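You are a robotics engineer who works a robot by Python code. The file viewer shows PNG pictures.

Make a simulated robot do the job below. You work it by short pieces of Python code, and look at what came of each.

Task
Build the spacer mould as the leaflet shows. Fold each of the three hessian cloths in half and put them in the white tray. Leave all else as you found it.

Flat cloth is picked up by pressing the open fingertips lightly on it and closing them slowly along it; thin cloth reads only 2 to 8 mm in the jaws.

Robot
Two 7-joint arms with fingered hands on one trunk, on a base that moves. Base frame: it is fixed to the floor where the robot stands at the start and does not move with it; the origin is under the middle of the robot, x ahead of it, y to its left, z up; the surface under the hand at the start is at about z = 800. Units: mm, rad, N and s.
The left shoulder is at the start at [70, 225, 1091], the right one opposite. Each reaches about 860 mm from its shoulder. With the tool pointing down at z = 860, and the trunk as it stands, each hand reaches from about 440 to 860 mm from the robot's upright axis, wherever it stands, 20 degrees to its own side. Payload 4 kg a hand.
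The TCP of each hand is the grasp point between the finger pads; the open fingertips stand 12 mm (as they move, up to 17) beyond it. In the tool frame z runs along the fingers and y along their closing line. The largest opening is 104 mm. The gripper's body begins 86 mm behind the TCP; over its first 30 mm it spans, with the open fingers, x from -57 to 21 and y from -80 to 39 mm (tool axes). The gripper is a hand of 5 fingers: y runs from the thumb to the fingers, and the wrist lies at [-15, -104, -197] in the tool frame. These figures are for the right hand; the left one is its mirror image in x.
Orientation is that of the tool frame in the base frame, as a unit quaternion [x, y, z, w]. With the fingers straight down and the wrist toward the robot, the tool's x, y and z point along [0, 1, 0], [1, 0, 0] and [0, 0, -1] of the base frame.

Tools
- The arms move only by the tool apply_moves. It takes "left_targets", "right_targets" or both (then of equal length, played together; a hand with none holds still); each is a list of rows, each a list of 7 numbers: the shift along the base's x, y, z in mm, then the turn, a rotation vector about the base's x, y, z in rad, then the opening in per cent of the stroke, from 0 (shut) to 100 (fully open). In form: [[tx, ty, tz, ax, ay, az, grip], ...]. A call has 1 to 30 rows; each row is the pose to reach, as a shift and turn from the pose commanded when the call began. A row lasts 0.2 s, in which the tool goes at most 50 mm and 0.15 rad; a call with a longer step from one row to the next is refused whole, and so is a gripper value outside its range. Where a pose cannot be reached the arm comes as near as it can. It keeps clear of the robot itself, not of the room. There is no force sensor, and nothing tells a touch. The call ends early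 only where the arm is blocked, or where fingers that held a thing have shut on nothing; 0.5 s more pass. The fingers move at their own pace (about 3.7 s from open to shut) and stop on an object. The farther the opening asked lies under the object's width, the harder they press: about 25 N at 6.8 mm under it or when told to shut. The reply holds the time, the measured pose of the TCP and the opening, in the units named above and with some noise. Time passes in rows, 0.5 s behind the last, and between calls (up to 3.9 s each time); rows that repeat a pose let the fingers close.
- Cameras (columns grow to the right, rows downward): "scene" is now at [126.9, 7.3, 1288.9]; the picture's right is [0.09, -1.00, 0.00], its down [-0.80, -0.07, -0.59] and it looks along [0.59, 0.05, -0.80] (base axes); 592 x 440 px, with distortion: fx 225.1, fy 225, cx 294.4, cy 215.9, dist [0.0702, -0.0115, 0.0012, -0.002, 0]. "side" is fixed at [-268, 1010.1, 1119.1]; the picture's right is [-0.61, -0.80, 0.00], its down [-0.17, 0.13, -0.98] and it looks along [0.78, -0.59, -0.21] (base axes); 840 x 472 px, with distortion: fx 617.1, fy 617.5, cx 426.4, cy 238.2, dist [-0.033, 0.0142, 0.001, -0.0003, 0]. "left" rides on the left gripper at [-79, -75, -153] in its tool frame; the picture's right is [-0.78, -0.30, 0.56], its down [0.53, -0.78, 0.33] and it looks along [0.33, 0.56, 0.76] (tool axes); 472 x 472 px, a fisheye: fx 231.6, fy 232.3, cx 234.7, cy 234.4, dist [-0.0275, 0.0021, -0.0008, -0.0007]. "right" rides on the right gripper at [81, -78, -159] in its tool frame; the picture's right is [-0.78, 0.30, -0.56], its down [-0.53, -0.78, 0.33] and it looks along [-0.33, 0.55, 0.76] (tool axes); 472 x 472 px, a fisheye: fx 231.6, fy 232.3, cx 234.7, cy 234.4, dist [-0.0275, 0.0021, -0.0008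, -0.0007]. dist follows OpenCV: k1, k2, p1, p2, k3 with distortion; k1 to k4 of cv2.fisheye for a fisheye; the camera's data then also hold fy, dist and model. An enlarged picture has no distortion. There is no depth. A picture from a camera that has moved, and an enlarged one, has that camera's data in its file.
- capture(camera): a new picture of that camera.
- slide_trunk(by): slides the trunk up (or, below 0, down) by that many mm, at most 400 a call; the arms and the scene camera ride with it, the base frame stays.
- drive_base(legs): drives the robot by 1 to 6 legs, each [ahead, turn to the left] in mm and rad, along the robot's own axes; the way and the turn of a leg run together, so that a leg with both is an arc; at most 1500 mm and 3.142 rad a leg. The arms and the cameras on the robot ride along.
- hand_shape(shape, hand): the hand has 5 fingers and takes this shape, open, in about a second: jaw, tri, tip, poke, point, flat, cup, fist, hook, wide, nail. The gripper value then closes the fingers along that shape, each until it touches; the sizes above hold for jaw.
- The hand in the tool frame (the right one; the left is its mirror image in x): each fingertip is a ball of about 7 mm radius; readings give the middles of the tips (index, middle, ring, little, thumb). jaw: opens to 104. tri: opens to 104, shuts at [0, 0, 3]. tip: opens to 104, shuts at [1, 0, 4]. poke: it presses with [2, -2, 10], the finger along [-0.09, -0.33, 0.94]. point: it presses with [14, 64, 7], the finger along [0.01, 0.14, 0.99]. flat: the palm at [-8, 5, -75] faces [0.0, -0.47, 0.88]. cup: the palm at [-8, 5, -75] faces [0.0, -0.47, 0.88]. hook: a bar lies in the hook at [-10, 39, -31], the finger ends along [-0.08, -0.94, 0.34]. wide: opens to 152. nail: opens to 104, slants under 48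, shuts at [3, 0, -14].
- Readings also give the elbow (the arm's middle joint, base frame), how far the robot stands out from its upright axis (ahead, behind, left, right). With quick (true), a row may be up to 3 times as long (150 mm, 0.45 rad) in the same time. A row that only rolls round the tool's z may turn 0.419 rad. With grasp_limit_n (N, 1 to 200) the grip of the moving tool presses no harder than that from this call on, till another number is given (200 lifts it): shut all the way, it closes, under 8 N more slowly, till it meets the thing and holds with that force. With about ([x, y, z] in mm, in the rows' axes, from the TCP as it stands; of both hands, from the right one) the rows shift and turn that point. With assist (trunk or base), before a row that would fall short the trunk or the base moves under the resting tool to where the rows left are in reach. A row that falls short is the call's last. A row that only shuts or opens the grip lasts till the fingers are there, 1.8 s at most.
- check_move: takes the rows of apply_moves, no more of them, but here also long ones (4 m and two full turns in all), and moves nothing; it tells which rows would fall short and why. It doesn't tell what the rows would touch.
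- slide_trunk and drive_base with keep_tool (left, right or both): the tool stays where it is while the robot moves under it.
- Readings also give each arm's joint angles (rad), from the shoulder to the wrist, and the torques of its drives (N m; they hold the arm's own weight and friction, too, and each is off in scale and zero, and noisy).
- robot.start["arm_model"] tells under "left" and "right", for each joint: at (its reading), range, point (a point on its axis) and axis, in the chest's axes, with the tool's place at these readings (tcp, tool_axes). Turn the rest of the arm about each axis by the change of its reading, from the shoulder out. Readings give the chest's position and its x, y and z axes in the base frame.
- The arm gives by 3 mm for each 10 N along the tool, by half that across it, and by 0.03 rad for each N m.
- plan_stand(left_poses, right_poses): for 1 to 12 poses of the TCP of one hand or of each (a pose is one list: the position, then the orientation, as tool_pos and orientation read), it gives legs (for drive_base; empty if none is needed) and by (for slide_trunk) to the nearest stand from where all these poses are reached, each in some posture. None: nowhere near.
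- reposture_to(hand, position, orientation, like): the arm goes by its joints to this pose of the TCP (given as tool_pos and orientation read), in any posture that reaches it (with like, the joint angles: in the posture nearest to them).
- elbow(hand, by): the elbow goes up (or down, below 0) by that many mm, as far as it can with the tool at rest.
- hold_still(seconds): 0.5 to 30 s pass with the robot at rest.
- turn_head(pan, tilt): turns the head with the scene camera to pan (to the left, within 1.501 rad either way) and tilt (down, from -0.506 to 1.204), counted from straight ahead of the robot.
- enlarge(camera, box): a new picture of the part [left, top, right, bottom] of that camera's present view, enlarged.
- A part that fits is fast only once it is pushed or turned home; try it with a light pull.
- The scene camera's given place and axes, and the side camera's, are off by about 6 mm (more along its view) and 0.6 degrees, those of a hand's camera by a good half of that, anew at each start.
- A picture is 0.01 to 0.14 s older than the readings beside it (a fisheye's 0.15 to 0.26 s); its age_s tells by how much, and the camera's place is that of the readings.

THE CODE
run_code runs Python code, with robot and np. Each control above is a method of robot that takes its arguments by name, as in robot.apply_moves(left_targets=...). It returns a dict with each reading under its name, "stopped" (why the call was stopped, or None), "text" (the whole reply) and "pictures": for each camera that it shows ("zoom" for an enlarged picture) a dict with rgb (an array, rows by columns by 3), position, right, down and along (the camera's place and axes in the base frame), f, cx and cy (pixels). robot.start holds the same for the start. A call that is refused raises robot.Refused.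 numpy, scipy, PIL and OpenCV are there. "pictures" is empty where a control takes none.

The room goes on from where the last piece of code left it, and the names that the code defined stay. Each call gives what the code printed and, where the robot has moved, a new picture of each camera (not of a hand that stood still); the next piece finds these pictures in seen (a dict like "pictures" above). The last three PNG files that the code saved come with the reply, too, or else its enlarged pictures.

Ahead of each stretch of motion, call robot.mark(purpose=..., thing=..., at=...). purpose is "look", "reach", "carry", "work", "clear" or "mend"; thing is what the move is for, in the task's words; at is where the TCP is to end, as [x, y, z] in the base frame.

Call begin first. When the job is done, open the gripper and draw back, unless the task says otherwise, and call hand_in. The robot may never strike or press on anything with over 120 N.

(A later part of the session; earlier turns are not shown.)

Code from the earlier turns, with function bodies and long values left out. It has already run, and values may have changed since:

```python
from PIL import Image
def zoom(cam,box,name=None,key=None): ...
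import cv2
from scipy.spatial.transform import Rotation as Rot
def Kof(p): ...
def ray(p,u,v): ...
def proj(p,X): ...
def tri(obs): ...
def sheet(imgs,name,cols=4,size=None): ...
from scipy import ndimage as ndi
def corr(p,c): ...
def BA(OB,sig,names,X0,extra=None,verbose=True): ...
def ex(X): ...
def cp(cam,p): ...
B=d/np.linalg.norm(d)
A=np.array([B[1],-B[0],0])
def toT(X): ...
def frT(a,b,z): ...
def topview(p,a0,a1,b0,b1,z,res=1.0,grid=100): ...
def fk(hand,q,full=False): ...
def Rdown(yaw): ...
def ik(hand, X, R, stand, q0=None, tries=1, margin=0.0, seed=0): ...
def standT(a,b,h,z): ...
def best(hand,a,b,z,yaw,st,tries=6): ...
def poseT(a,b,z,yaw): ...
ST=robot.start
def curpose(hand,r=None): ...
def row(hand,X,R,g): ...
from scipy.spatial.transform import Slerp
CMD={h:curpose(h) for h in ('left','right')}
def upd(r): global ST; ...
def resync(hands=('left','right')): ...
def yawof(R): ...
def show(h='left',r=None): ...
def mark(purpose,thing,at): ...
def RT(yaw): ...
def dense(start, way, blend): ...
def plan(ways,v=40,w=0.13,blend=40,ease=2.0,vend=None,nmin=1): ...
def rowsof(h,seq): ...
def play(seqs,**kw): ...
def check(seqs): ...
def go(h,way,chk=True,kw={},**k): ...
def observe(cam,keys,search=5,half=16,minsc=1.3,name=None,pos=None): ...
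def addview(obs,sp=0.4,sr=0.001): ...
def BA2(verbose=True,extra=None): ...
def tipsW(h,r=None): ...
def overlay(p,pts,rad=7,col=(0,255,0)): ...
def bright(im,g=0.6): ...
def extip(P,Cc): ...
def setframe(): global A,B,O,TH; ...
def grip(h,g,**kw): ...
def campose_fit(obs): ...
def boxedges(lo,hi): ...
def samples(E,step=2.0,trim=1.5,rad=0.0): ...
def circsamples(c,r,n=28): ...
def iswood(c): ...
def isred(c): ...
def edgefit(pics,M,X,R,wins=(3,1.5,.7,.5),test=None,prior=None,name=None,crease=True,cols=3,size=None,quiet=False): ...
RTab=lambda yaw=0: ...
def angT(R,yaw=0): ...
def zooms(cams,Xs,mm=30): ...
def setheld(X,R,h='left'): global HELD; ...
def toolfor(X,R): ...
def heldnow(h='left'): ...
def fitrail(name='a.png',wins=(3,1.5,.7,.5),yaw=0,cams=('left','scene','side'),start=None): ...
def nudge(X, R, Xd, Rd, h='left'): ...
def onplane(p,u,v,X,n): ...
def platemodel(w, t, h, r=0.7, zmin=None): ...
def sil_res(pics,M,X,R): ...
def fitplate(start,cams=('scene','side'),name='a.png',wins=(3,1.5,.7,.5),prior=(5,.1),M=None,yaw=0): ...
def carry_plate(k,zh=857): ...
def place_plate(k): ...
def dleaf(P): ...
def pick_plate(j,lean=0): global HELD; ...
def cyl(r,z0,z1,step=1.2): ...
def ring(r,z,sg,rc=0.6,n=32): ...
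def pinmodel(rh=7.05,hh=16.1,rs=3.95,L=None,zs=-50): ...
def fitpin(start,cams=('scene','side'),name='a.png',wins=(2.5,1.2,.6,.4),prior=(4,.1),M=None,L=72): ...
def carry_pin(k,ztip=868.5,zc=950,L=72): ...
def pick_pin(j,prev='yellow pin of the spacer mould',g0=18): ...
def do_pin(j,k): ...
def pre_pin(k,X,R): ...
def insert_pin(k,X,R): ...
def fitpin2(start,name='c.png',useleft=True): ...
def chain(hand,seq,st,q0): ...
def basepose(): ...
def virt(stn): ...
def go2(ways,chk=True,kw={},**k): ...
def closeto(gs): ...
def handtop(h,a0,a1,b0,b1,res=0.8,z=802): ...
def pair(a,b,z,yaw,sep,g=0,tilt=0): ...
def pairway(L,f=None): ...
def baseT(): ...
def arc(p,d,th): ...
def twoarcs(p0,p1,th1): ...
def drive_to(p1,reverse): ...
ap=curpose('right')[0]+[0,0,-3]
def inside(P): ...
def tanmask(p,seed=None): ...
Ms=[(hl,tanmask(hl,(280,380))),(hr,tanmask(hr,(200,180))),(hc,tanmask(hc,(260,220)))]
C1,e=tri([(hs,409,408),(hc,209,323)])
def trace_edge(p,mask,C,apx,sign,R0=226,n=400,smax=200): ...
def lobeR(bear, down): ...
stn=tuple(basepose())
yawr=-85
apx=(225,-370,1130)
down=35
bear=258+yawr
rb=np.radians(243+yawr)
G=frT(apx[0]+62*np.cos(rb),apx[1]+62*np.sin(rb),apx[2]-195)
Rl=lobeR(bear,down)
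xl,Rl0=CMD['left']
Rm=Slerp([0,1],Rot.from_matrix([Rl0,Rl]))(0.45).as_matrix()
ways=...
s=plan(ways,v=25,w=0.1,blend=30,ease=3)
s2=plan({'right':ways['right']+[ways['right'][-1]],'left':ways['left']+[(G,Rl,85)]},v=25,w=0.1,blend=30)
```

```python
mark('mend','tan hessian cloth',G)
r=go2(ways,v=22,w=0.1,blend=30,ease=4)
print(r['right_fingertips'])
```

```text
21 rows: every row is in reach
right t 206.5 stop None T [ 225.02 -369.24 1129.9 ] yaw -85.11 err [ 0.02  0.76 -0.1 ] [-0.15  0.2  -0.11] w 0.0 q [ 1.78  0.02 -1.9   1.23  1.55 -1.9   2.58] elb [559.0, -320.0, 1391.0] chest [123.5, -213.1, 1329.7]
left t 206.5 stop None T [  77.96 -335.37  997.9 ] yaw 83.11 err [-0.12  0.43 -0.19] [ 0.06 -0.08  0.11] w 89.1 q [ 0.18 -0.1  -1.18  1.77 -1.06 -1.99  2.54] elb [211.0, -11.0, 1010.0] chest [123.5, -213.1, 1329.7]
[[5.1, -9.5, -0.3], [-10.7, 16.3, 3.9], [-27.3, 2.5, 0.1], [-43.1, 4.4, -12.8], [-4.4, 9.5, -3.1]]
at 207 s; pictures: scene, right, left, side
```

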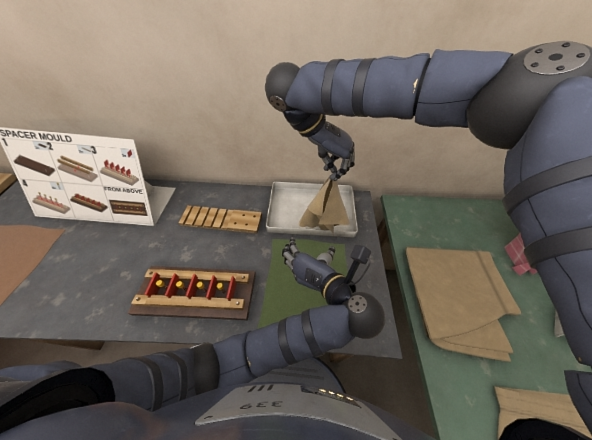

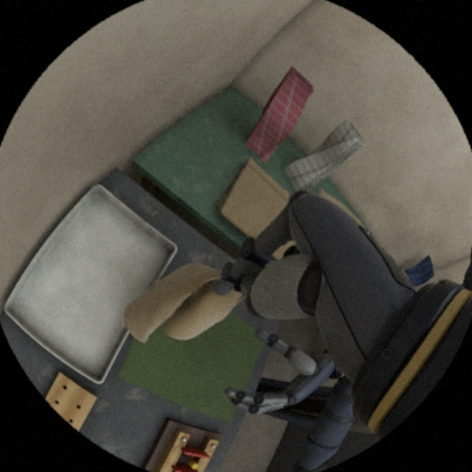

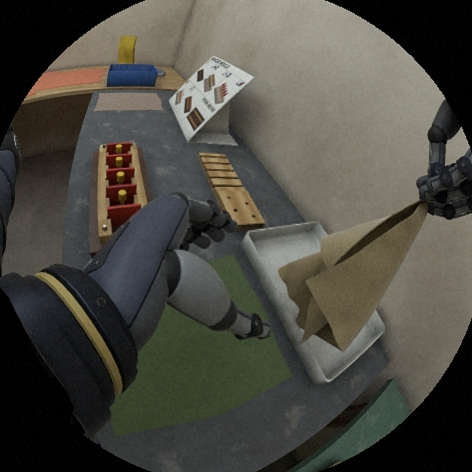

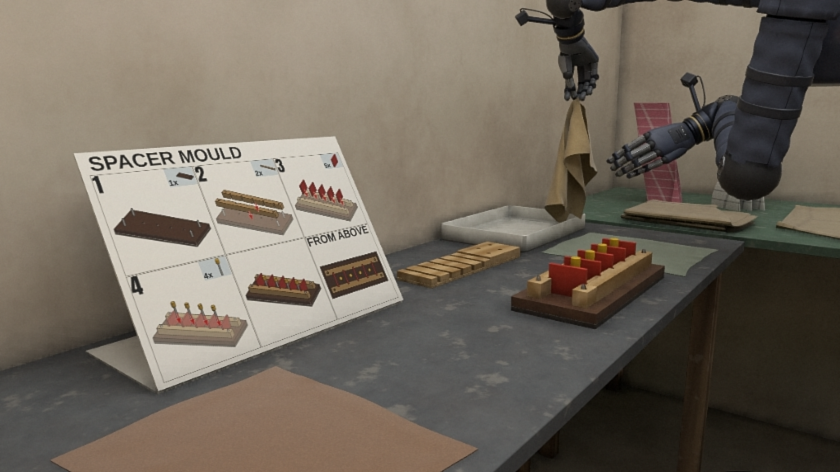

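```python
hs=cp('side',zoom('side',[510,80,640,235])); hl=cp('left',zoom('left',[265,170,455,365])); hr=cp('right',zoom('right',[115,235,275,360])); hc=cp('scene',zoom('scene',[285,160,370,245]))
Image.fromarray(bright(hs['rgb'],.6)).save('a.png'); Image.fromarray(cv2.resize(bright(hl['rgb'],.65),None,fx=2,fy=2)).save('b.png'); sheet([bright(hr['rgb'],.7),bright(hc['rgb'],.8)],'c.png',cols=2)
```

```text
at 212 s; pictures: a.png, b.png, c.png
```

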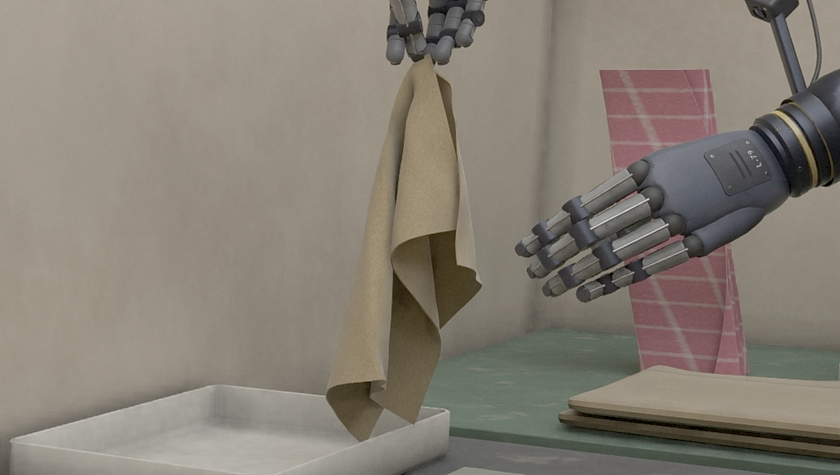

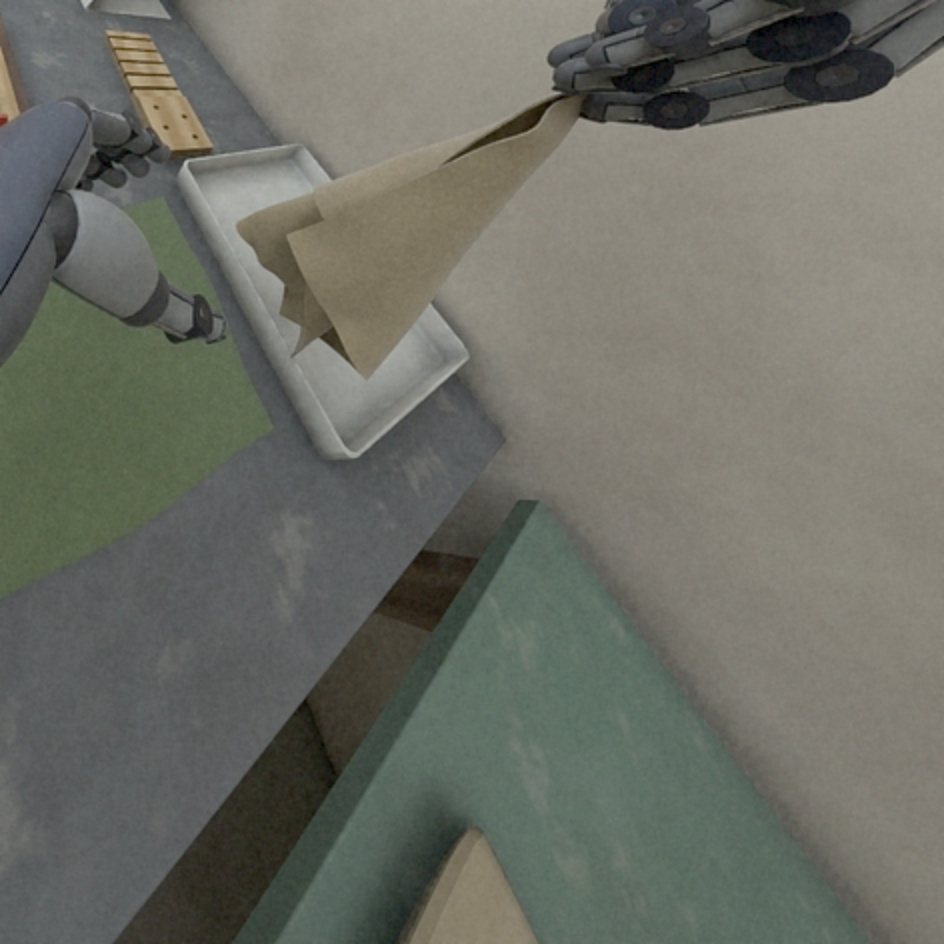

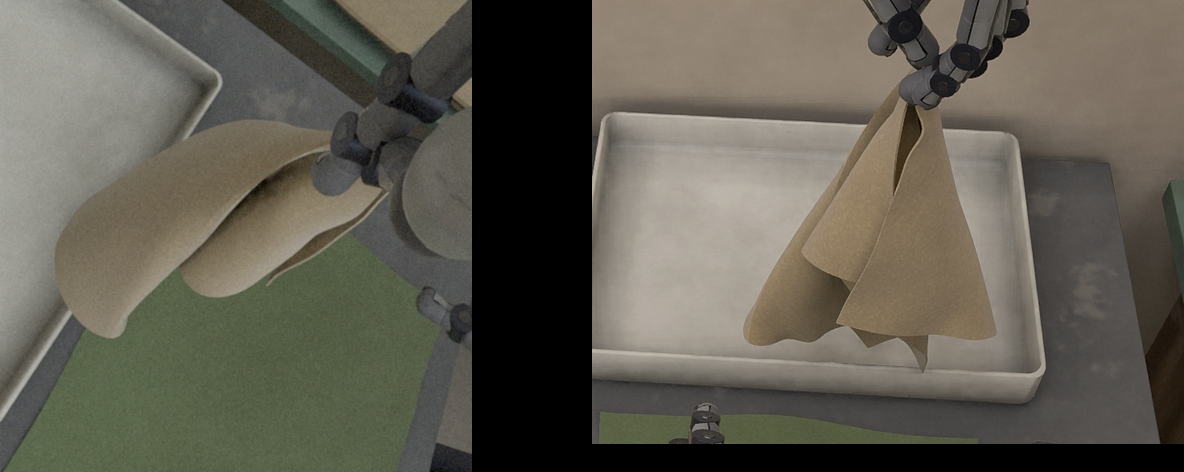

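```python
hs=cp('side',zoom('side',[510,80,640,235])); hl=cp('left',zoom('left',[265,220,385,360])); hr=cp('right',zoom('right',[105,225,275,360])); hc=cp('scene',zoom('scene',[285,160,370,245]))
Image.fromarray(bright(hs['rgb'],.6)).save('a.png'); sheet([bright(hl['rgb'],.65),bright(hr['rgb'],.7),bright(hc['rgb'],.8)],'b.png',cols=3)
x=curpose('right')[0]; q=zooms(['side','scene','left'],[x+[0,0,-8]],mm=28); sheet([bright(i['rgb'],.65) for i in q],'c.png',cols=3)
```

```text
at 212 s; pictures: a.png, b.png
```

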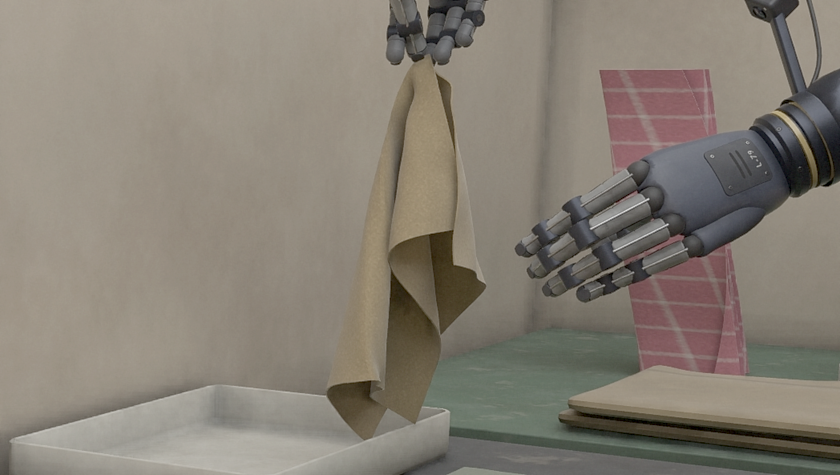

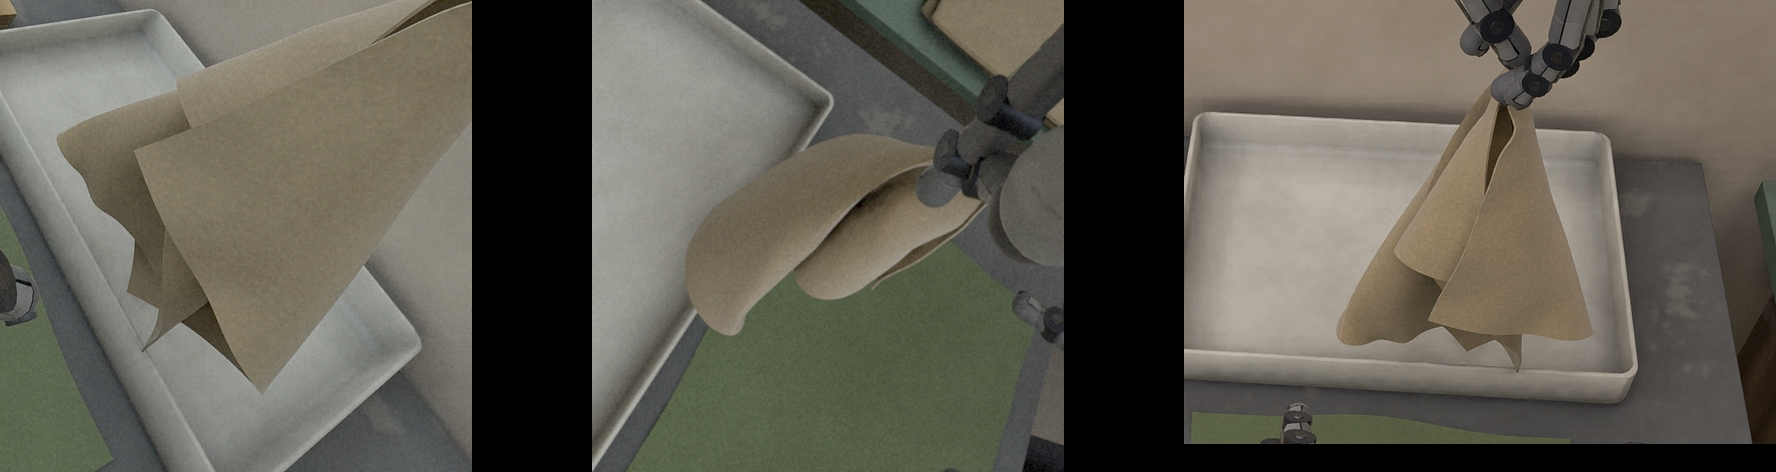

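```python
apx=tri([(hs,428,57),(hc,322,100)]); print('apex',toT(apx[0]),apx[1]); ap=apx[0]
Ca,e=tri([(hs,365,438),(hc,282,351),(hl,127,291)]); print('Ca',toT(Ca),e,np.linalg.norm(Ca-ap))
Cb,e=tri([(hs,415,424),(hc,335,372),(hl,143,351)]); print('Cb',toT(Cb),e,np.linalg.norm(Cb-ap))
Cs,e=tri([(hc,245,320),(hl,135,152)]); print('short corner',toT(Cs),e,np.linalg.norm(Cs-ap))
a=cp('side',zoom('side',[535,185,600,232])); b=cp('scene',zoom('scene',[292,205,345,238])); c=cp('left',zoom('left',[270,250,330,350]))
def epi(p,uv,q,im,col):
    o_,d=ray(p,*uv); P=o_+np.arange(1250,1650,10.)[:,None]*d; cv2.polylines(im,[(proj(q,P)*16).astype(np.int32)],False,col,1,cv2.LINE_AA,4)
ia,ib,ic=[np.ascontiguousarray(bright(i['rgb'],.6)) for i in (a,b,c)]
Image.fromarray(ia).save('a.png'); Image.fromarray(cv2.resize(ib,None,fx=1.5,fy=1.5)).save('b.png'); Image.fromarray(cv2.resize(ic,None,fx=1.5,fy=1.5)).save('c.png')
```

```text
apex [ 203.85 -373.58 1123.85] [5.61 5.61]
Ca [ 252.45 -391.78  828.92] [2.48 2.42 0.55] 299.4704733098341
Cb [ 228.43 -425.45  840.13] [1.23 0.87 2.04] 289.4707364639647
short corner [ 169.59 -352.52  979.75] [0.77 0.77] 149.60991917876424
at 212 s; pictures: a.png, b.png, c.png
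```

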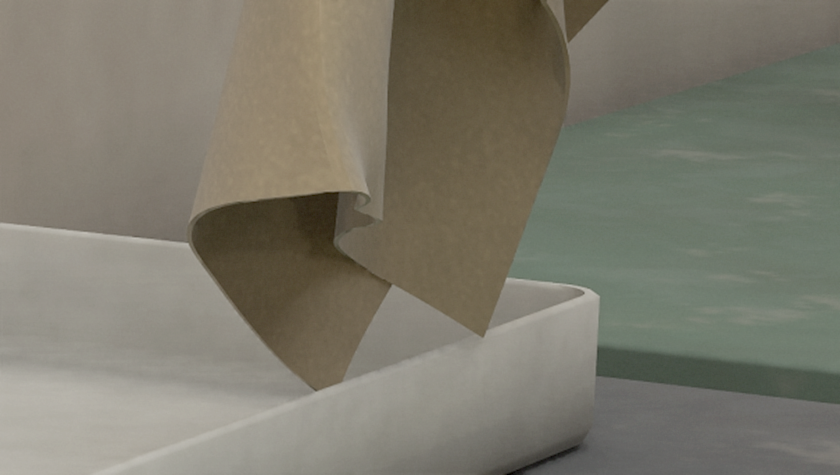

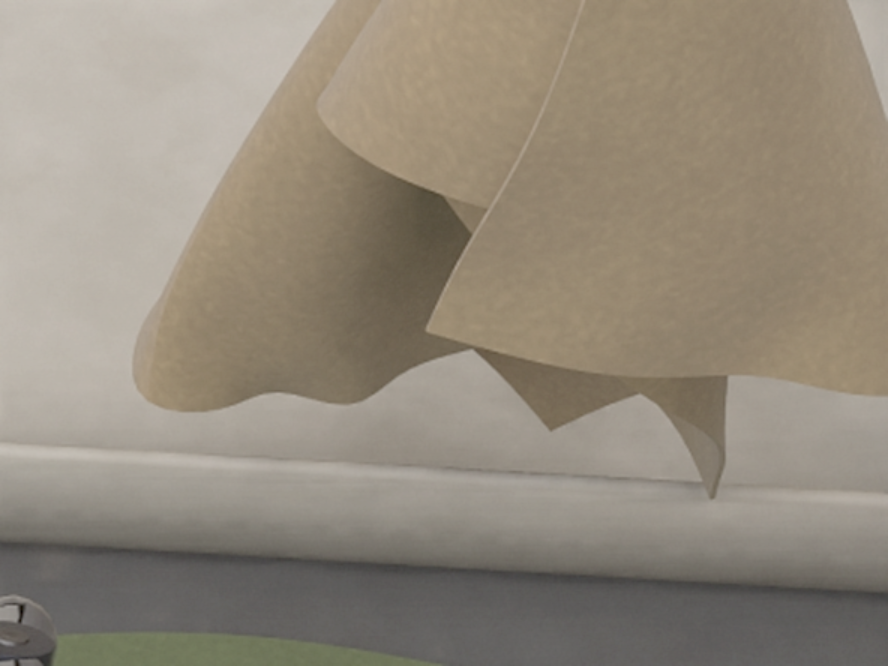

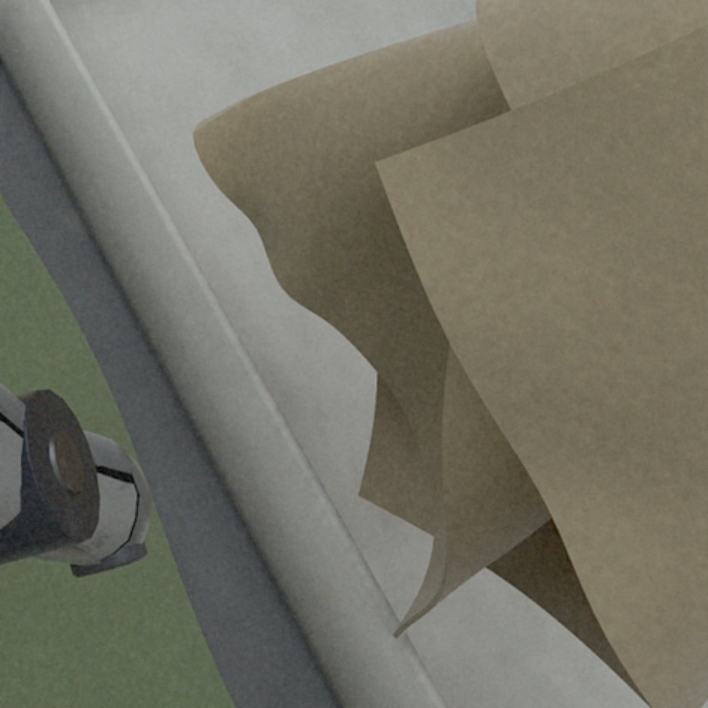

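```python
def match(pA,uvA,pB,curveB,t0=1250,t1=1650):
    o_,d=ray(pA,*uvA); t=np.arange(t0,t1,.5); P=o_+t[:,None]*d; uv=proj(pB,P)
    cB=np.array(curveB,float); s=np.linspace(0,len(cB)-1,len(cB)*30); cB=np.c_[np.interp(s,np.arange(len(cB)),cB[:,0]),np.interp(s,np.arange(len(cB)),cB[:,1])]
    D=np.linalg.norm(uv[:,None]-cB[None],axis=2).min(1); i=D.argmin(); return P[i],D[i]
curve=np.array([(138,340),(133,370),(140,393),(160,408),(190,411),(225,406),(255,395),(285,393),(320,401),(355,403),(380,388),(410,367),(470,349)])/1.5
E=[]
for uv in [(240,202),(280,196),(325,192),(352,191),(367,198),(360,208),(380,220),(340,238),(338,247)]:
    P,dd=match(a,uv,b,curve); print(uv,toT(P),round(dd,1),round(np.linalg.norm(P-ap)))
cl=np.array([(197,128),(195,145),(207,175),(228,200),(252,222),(266,252),(283,288),(310,310),(345,337),(377,372)])/1.5
print()
for uv in [(140,393),(160,408),(190,411),(225,406),(255,395),(285,393),(320,401),(355,403),(380,388),(410,367),(470,349)]:
    P,dd=match(b,np.array(uv)/1.5,c,cl,600,950); print(uv,toT(P),round(dd,1),round(np.linalg.norm(P-ap)))
print()
for uv in [(192,245),(193,222),(210,208),(215,280),(250,330),(285,365)]:
    o_,d=ray(a,*uv)
    print(uv,[toT(o_+d*((frT(0,bb,0)-o_)@B)/(d@B)) for bb in (-275,-300,-340)])
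```

```text
(240, 202) [ 233.01 -300.01  889.27] 21.6 248
(280, 196) [ 224.1  -301.81  891.25] 0.5 244
(325, 192) [ 213.14 -301.71  893.22] 0.2 242
(352, 191) [ 208.   -304.7   893.54] 0.3 240
(367, 198) [ 213.25 -324.29  888.79] 0.0 240
(360, 208) [ 209.49 -312.57  888.45] 0.1 243
(380, 220) [ 220.28 -347.3   879.85] 0.1 246
(340, 238) [ 215.05 -314.74  880.72] 0.1 250
(338, 247) [ 235.88 -359.03  870.28] 0.0 256

(140, 393) [ 216.31 -302.71  883.63] 4.1 251
(160, 408) [ 205.71 -306.81  894.61] 6.5 239
(190, 411) [ 195.82 -312.51  909.11] 1.0 223
(225, 406) [ 204.89 -319.5   897.88] 0.1 232
(255, 395) [ 210.49 -325.45  893.99] 0.2 235
(285, 393) [ 208.2  -331.15  898.71] 0.2 229
(320, 401) [ 203.45 -337.76  903.71] 0.2 223
(355, 403) [ 206.86 -344.92  898.6 ] 0.2 227
(380, 388) [ 218.3  -350.64  887.39] 0.1 238
(410, 367) [ 227.74 -357.12  881.6 ] 0.3 244
(470, 349) [ 233.33 -369.36  881.14] 0.2 245

(192, 245) [array([ 232.26, -275.  ,  883.  ]), array([ 244.49, -300.  ,  878.24]), array([ 264.07, -340.  ,  870.62])]
(193, 222) [array([ 232.22, -275.  ,  888.21]), array([ 244.46, -300.  ,  883.55]), array([ 264.04, -340.  ,  876.1 ])]
(210, 208) [array([ 228.21, -275.  ,  891.77]), array([ 240.36, -300.  ,  887.18]), array([ 259.81, -340.  ,  879.84])]
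(215, 280) [array([ 226.33, -275.  ,  875.67]), array([ 238.45, -300.  ,  870.76]), array([ 257.84, -340.  ,  862.91])]
(250, 330) [array([ 217.36, -275.  ,  865.29]), array([ 229.3 , -300.  ,  860.18]), array([ 248.41, -340.  ,  851.99])]
(285, 365) [array([ 208.59, -275.  ,  858.34]), array([ 220.35, -300.  ,  853.08]), array([ 239.18, -340.  ,  844.68])]
at 212 s; pictures: none, as the robot has not moved
```

```python
x=curpose('right')[0]; q=zooms(['side','scene','left'],[x+[0,0,-8]],mm=25); print(len(q)); sheet([bright(i['rgb'],.65) for i in q],'p1.png',cols=3)
G=frT(225.4,-333.4,919); Rl=lobeR(141,20)
wayL=[(G-62*Rl[:,2],Rl,74),(G,Rl,66)]
s=plan({'left':wayL},v=[32,18],w=0.13,blend=20); check(s)
def pairswing(L0,R0_,L1,R1_,d1,n=6):
    out={'left':[],'right':[]}; c0=(L0[0]+R0_[0])/2; c1=(L1[0]+R1_[0])/2; u0=L0[0]-R0_[0]; u1=L1[0]-R1_[0]; l0=np.linalg.norm(u0); l1=np.linalg.norm(u1)
    ax=np.cross(u0,u1); ang=np.arctan2(np.linalg.norm(ax),u0@u1); ax/=np.linalg.norm(ax)
    for t in np.linspace(0,1,n+1)[1:]:
        u=Rot.from_rotvec(ax*ang*t).apply(u0/l0)*(l0+(l1-l0)*t-d1*np.sin(np.pi*t)); c=c0+(c1-c0)*t
        out['left'].append((c+u/2,Slerp([0,1],Rot.from_matrix([L0[1],L1[1]]))(t).as_matrix(),0)); out['right'].append((c-u/2,Slerp([0,1],Rot.from_matrix([R0_[1],R1_[1]]))(t).as_matrix(),0))
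    return out
P1=pair(165,-341.5,1085,0,204)
sw=pairswing((G,Rl),CMD['right'],P1['left'],P1['right'],8)
s=plan({'left':wayL+sw['left'],'right':[(*CMD['right'],0)]*2+sw['right']},v=30,w=0.13,blend=0); check(s)
print(np.linalg.norm(G-ap),np.linalg.norm(G-x))
```

```text
3
10 rows: every row is in reach
21 rows: every row is in reach
209.86592033919524 213.92400648912516
at 212 s; pictures: scene, side
```

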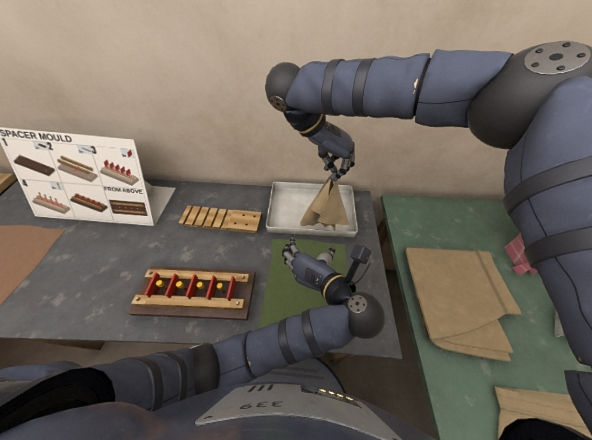

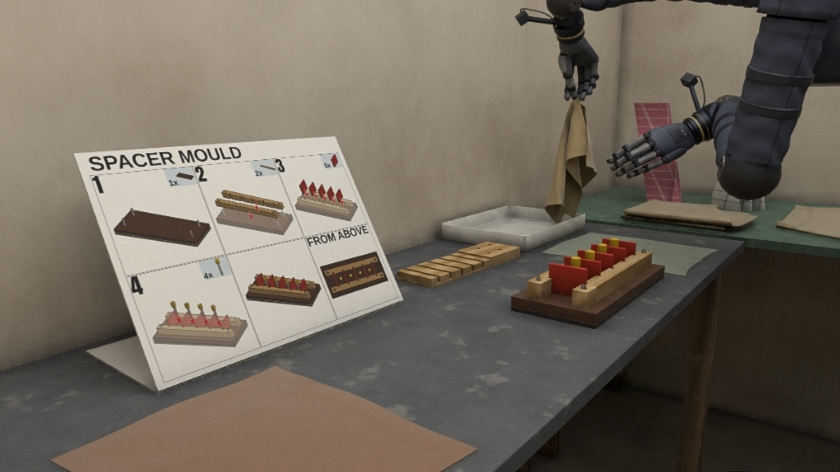

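View /workdir/runs/start0/p1.png

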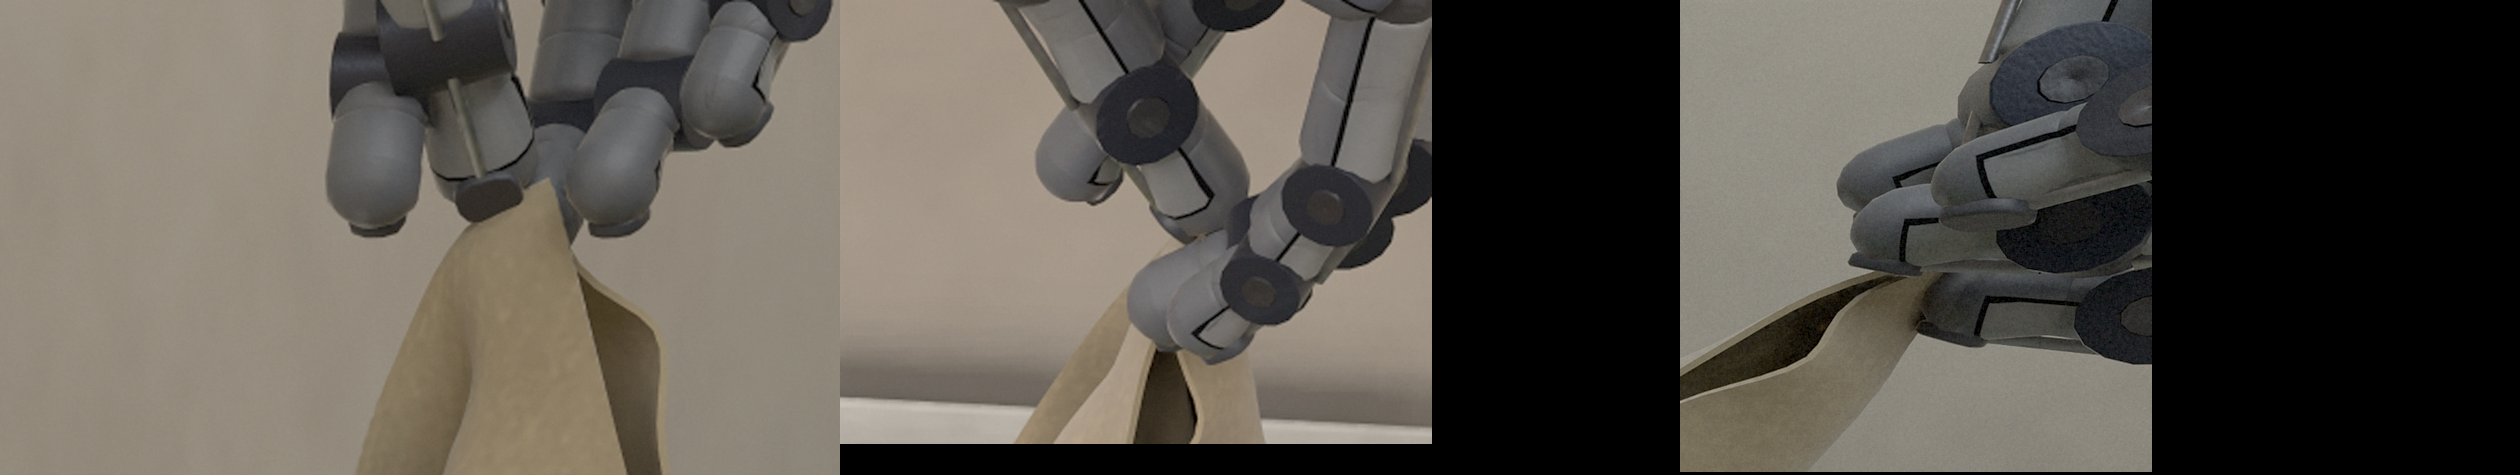

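```python
def spanned(tag):
    xl=curpose('left')[0]; xr=curpose('right')[0]; pc=cp('scene',robot.capture(camera='scene')['pictures']['scene']); fr=[]
    hsv=cv2.cvtColor(np.asarray(pc['rgb']).astype(np.float32)/255,cv2.COLOR_RGB2HSV)
    for t in (.25,.5,.75):
        P=np.array([xl+(xr-xl)*(t+dt)+[0,0,-dz] for dt in (-.05,0,.05) for dz in (60,80,100)]); uv=np.round(proj(pc,P)).astype(int); c=hsv[uv[:,1],uv[:,0]]
        fr.append(np.mean((c[:,0]>10)&(c[:,0]<52)&(c[:,1]>0.22)))
    SNAP[tag]=[pc,cp('side',zoom('side',[480,60,700,260]))]; print(tag,fr); return min(fr)>0.4
SNAP={}
mark('mend','tan hessian cloth',G)
r=go('left',[(G-62*Rl[:,2],Rl,72),(G,Rl,56)],v=[34,20],w=0.135,blend=20,ease=1.5,chk=False,kw=dict(grasp_limit_n=14))
SNAP['pre']=[cp('left',zoom('left',[170,170,370,370])),cp('side',zoom('side',[510,120,640,235]))]
r=grip('left',0)
if r['left_gripper_width']>12: r=grip('left',0)
SNAP['grip']=[cp('left',zoom('left',[170,170,370,370])),cp('side',zoom('side',[510,120,640,235]))]
P1=pair(165,-341.5,1088,0,206); P1['left']=(P1['left'][0]+[0,0,-18],P1['left'][1],0)
sw=pairswing(CMD['left'],CMD['right'],P1['left'],P1['right'],8)
r=go2(sw,v=30,w=0.135,blend=0,ease=2,chk=False)
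print(r['left_fingertips'],r['right_fingertips'])
ok=spanned('level') and not r['stopped']
def lay(aend=403,zend=822,dl=0,sep=206,bc=-341.5):
    L=[(250,bc,975,0,sep),(325,bc,922,0,sep),(378,bc,872,0,sep),(aend,bc,zend,0,sep-2)]
    w=pairway(L); w['left']=[(X+np.array([0,0,-dl*(1-k/3)])-A*dl*k/3,R,g) for k,(X,R,g) in enumerate(w['left'])]
    return go2(w,v=[26,24,20,13],blend=25,ease=2.5)
if ok:
    mark('carry','tan hessian cloth',frT(385,-240,824))
    r=upd(robot.slide_trunk(by=-100)); 
    for h in CMD: CMD[h]=(CMD[h][0]+[0,0,-100],CMD[h][1])
    r=lay(zend=826,dl=18); print(r['left_fingertips'],r['right_fingertips'])
sheet([bright(p['rgb'],.7) for k in ('pre','grip') for p in SNAP[k]],'a.png',cols=2); sheet([bright(p['rgb'],.7) for p in SNAP['level']],'b.png',cols=2)
```

```text
left t 214.3 stop None T [ 225.28 -333.43  919.5 ] yaw 51.11 err [-0.12 -0.03  0.5 ] [-0.17 -0.1   0.11] w 57.8 q [ 0.29  0.19 -1.03  1.49 -0.95 -0.99  2.85] elb [222.0, 93.0, 1019.0] chest [123.4, -213.4, 1330.1]
left t 217.5 stop None T [ 225.67 -333.54  919.1 ] yaw 51.11 err [ 0.27 -0.14  0.1 ] [-0.14  0.05  0.11] w 0.0 q [ 0.29  0.19 -1.03  1.49 -0.95 -0.99  2.85] elb [222.0, 93.0, 1019.0] chest [123.5, -213.3, 1330.1]
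[[-3.7, 5.5, 4.9], [11.0, 2.7, 3.5], [26.5, -0.5, 1.2], [43.9, 2.0, -11.8], [1.5, -8.0, 3.0]]
left t 221.1 stop None T [ 164.53 -238.24 1069.8 ] yaw -0.03 err [-0.47  0.26 -0.2 ] [ 0.14  0.18 -0.03] w 0.0 q [ 0.99  0.54 -1.13  2.08  0.55 -1.72  1.23] elb [337.0, 235.0, 1177.0] chest [123.5, -213.4, 1329.1]
right t 221.1 stop None T [ 164.68 -444.13 1088.3 ] yaw 0.04 err [-0.32  0.37  0.3 ] [ 0.25 -0.05  0.04] w 0.0 q [ 1.88  0.69 -2.08  2.13  0.91 -1.13  1.64] elb [545.0, -538.0, 1401.0] chest [123.5, -213.4, 1329.1]
[[-3.0, 6.1, 4.9], [11.0, 2.7, 3.5], [26.5, -0.5, 1.2], [43.9, 2.0, -11.8], [1.5, -8.0, 3.0]] [[5.1, -9.5, -0.3], [-11.7, 16.0, 3.3], [-27.3, 2.5, 0.1], [-43.1, 4.4, -12.8], [-4.4, 9.5, -3.1]]
level [np.float64(1.0), np.float64(1.0), np.float64(1.0)]
18 rows: every row is in reach
left t 227.7 stop None T [ 384.72 -239.37  826.  ] yaw -0.03 err [-0.28  0.13  0.  ] [ 0.14  0.18 -0.03] w 0.0 q [ 1.04  0.16 -1.15  0.85  0.52 -0.96  0.8 ] elb [404.0, 129.0, 1071.0] chest [123.4, -213.3, 1229.3]
right t 227.7 stop None T [ 402.74 -443.51  826.6 ] yaw -0.13 err [-0.26 -0.01  0.6 ] [ 0.02 -0.16 -0.13] w 0.0 q [ 1.38  0.16 -2.05  0.72  1.28 -0.59  0.9 ] elb [567.0, -367.0, 1159.0] chest [123.4, -213.3, 1229.3]
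[[-3.0, 6.1, 4.9], [11.0, 2.7, 3.5], [26.5, -0.5, 1.2], [43.9, 2.0, -11.8], [1.5, -8.0, 3.0]] [[5.1, -9.5, -0.3], [-11.7, 16.0, 3.3], [-27.3, 2.5, 0.1], [-43.1, 4.4, -12.8], [-4.4, 9.5, -3.1]]
at 228 s; pictures: scene, right, left, side, a.png, b.png
```

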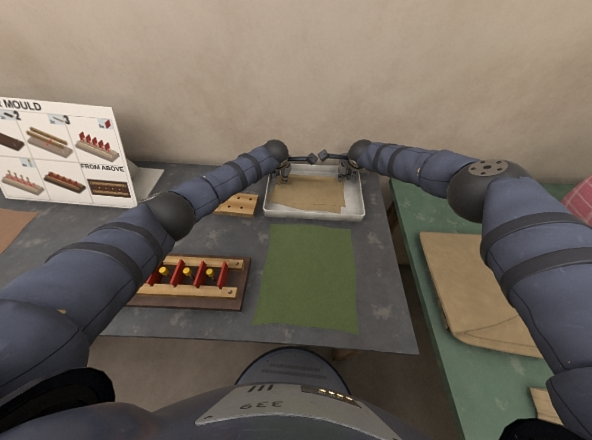

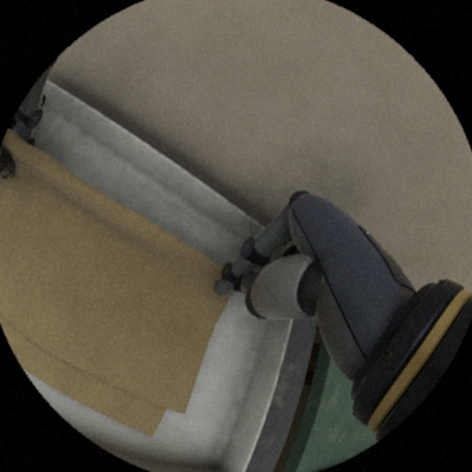

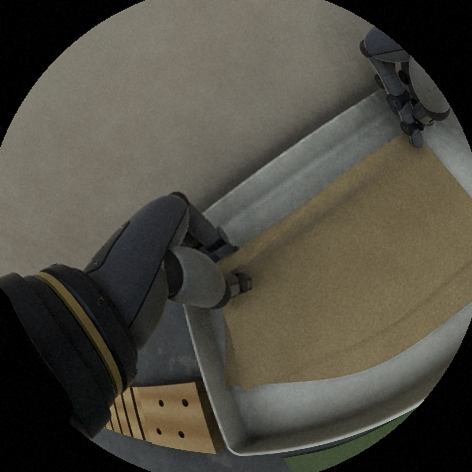

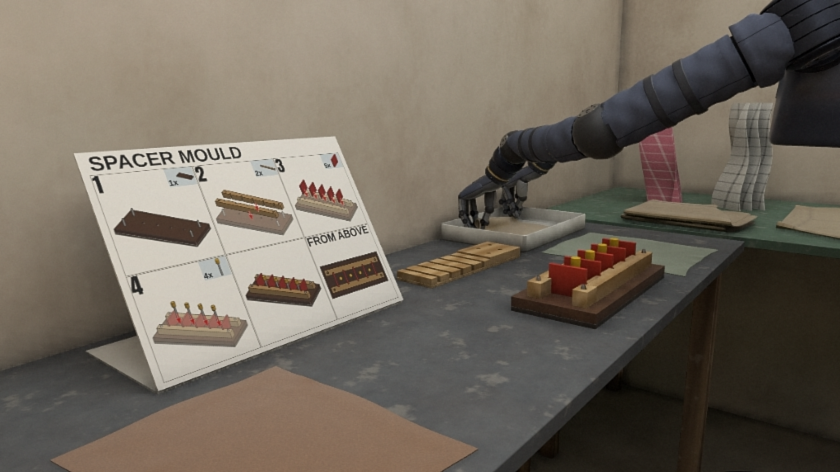

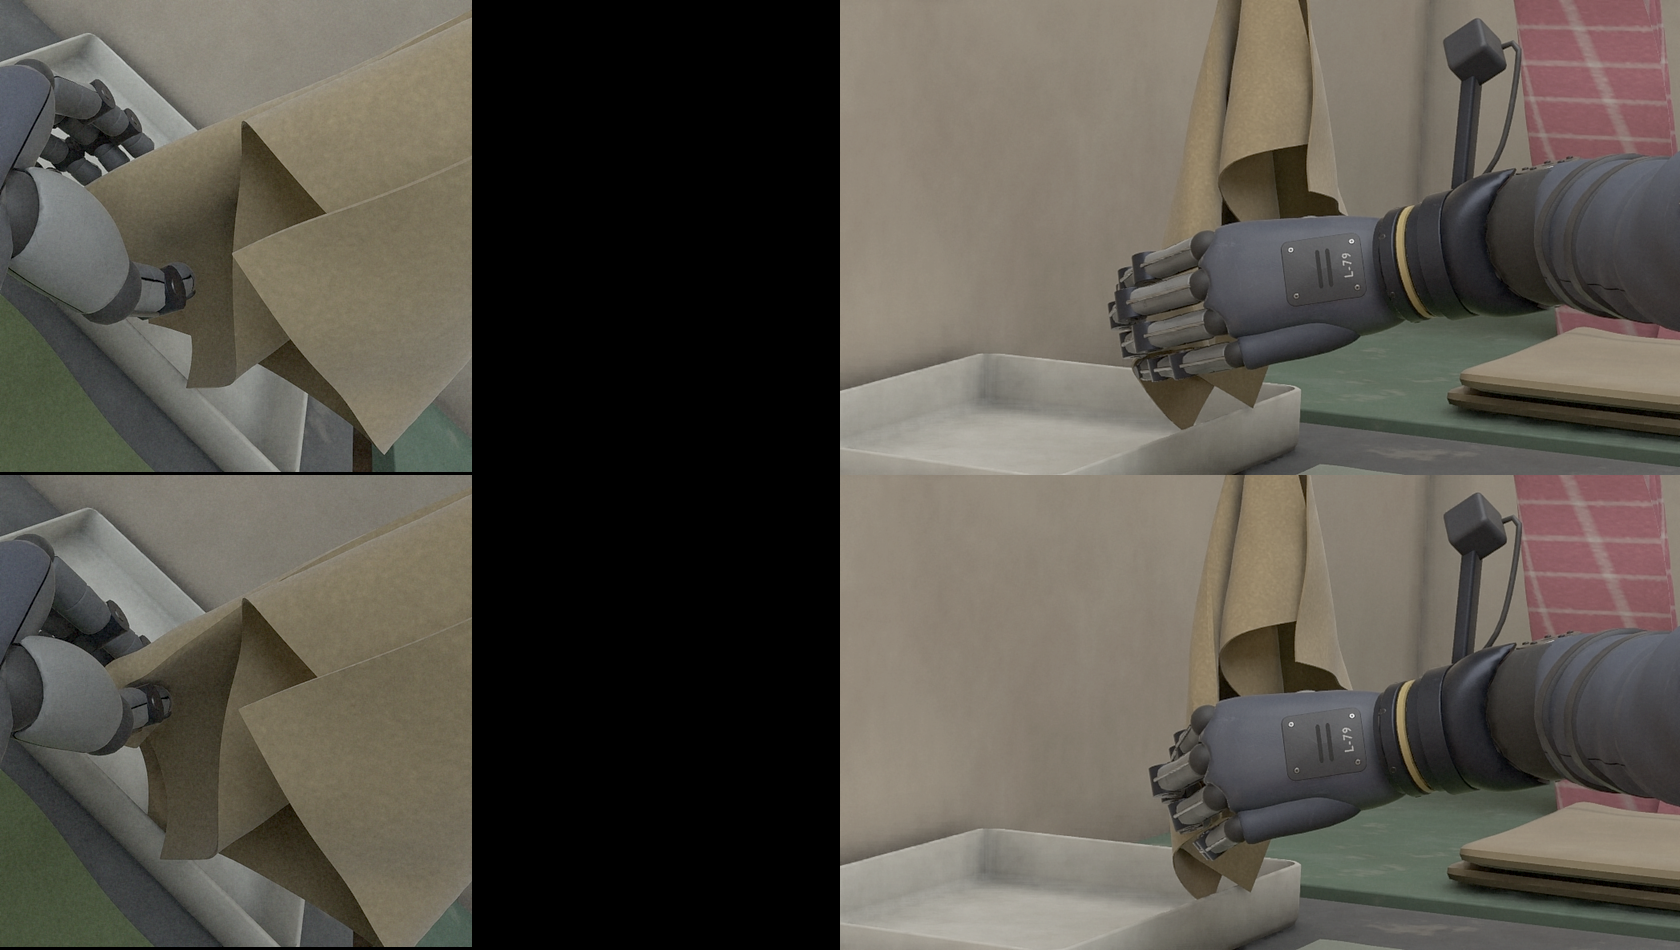

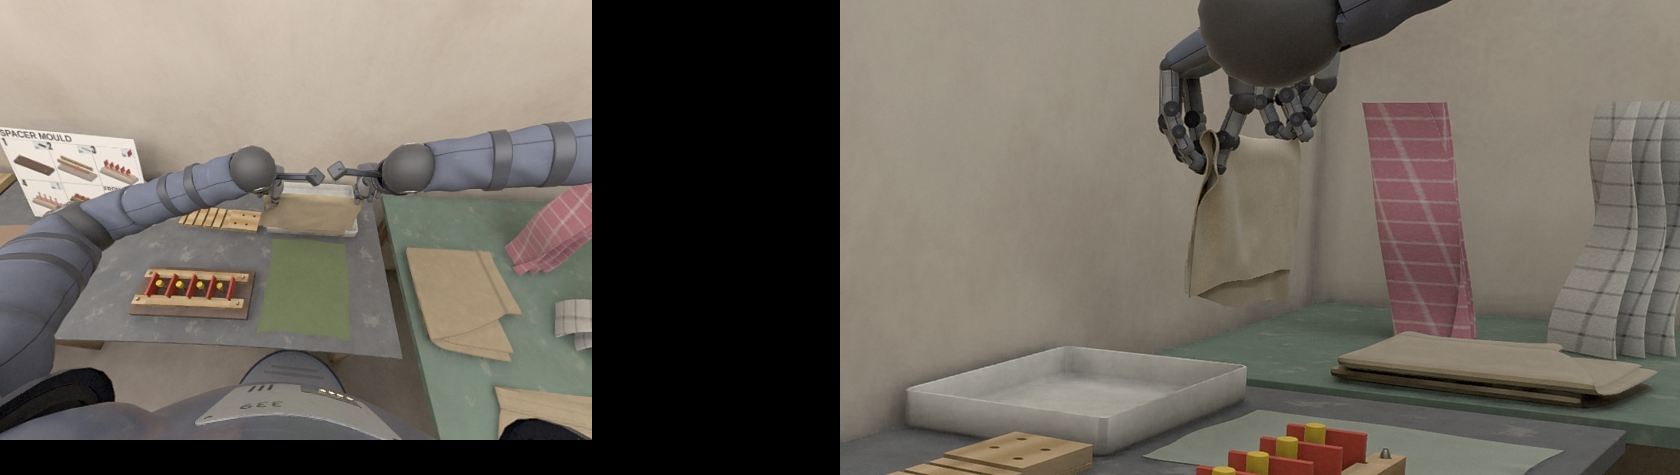

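```python
def traytop(z=806,res=0.45,cams=('scene','left','right')):
    out=[]
    for c in cams:
        pic=cp(c,robot.capture(camera=c)['pictures'][c])
        if c=='scene':
            uv=proj(pic,np.array([frT(a,b,z) for a in (225,460) for b in (-172,-512)])); box=[int(uv[:,0].min())-2,int(uv[:,1].min())-2,int(uv[:,0].max())+2,int(uv[:,1].max())+2]
            pic=cp(c,zoom(c,box))
        im=topview(pic,225,460,-512,-172,z,res,50); out.append(bright(im,.75))
    return out
sheet(traytop(),'a.png',cols=2)
q=zooms(['right'],[frT(275,-440,806)],mm=45)[0]; q2=zooms(['left'],[frT(275,-215,806)],mm=45)[0]
sheet([bright(topview(q2,235,320,-260,-175,806,0.15,25),.7),bright(topview(q,235,320,-485,-400,806,0.15,25),.7)],'b.png',cols=2)
```

```text
at 228 s; pictures: a.png, b.png
```

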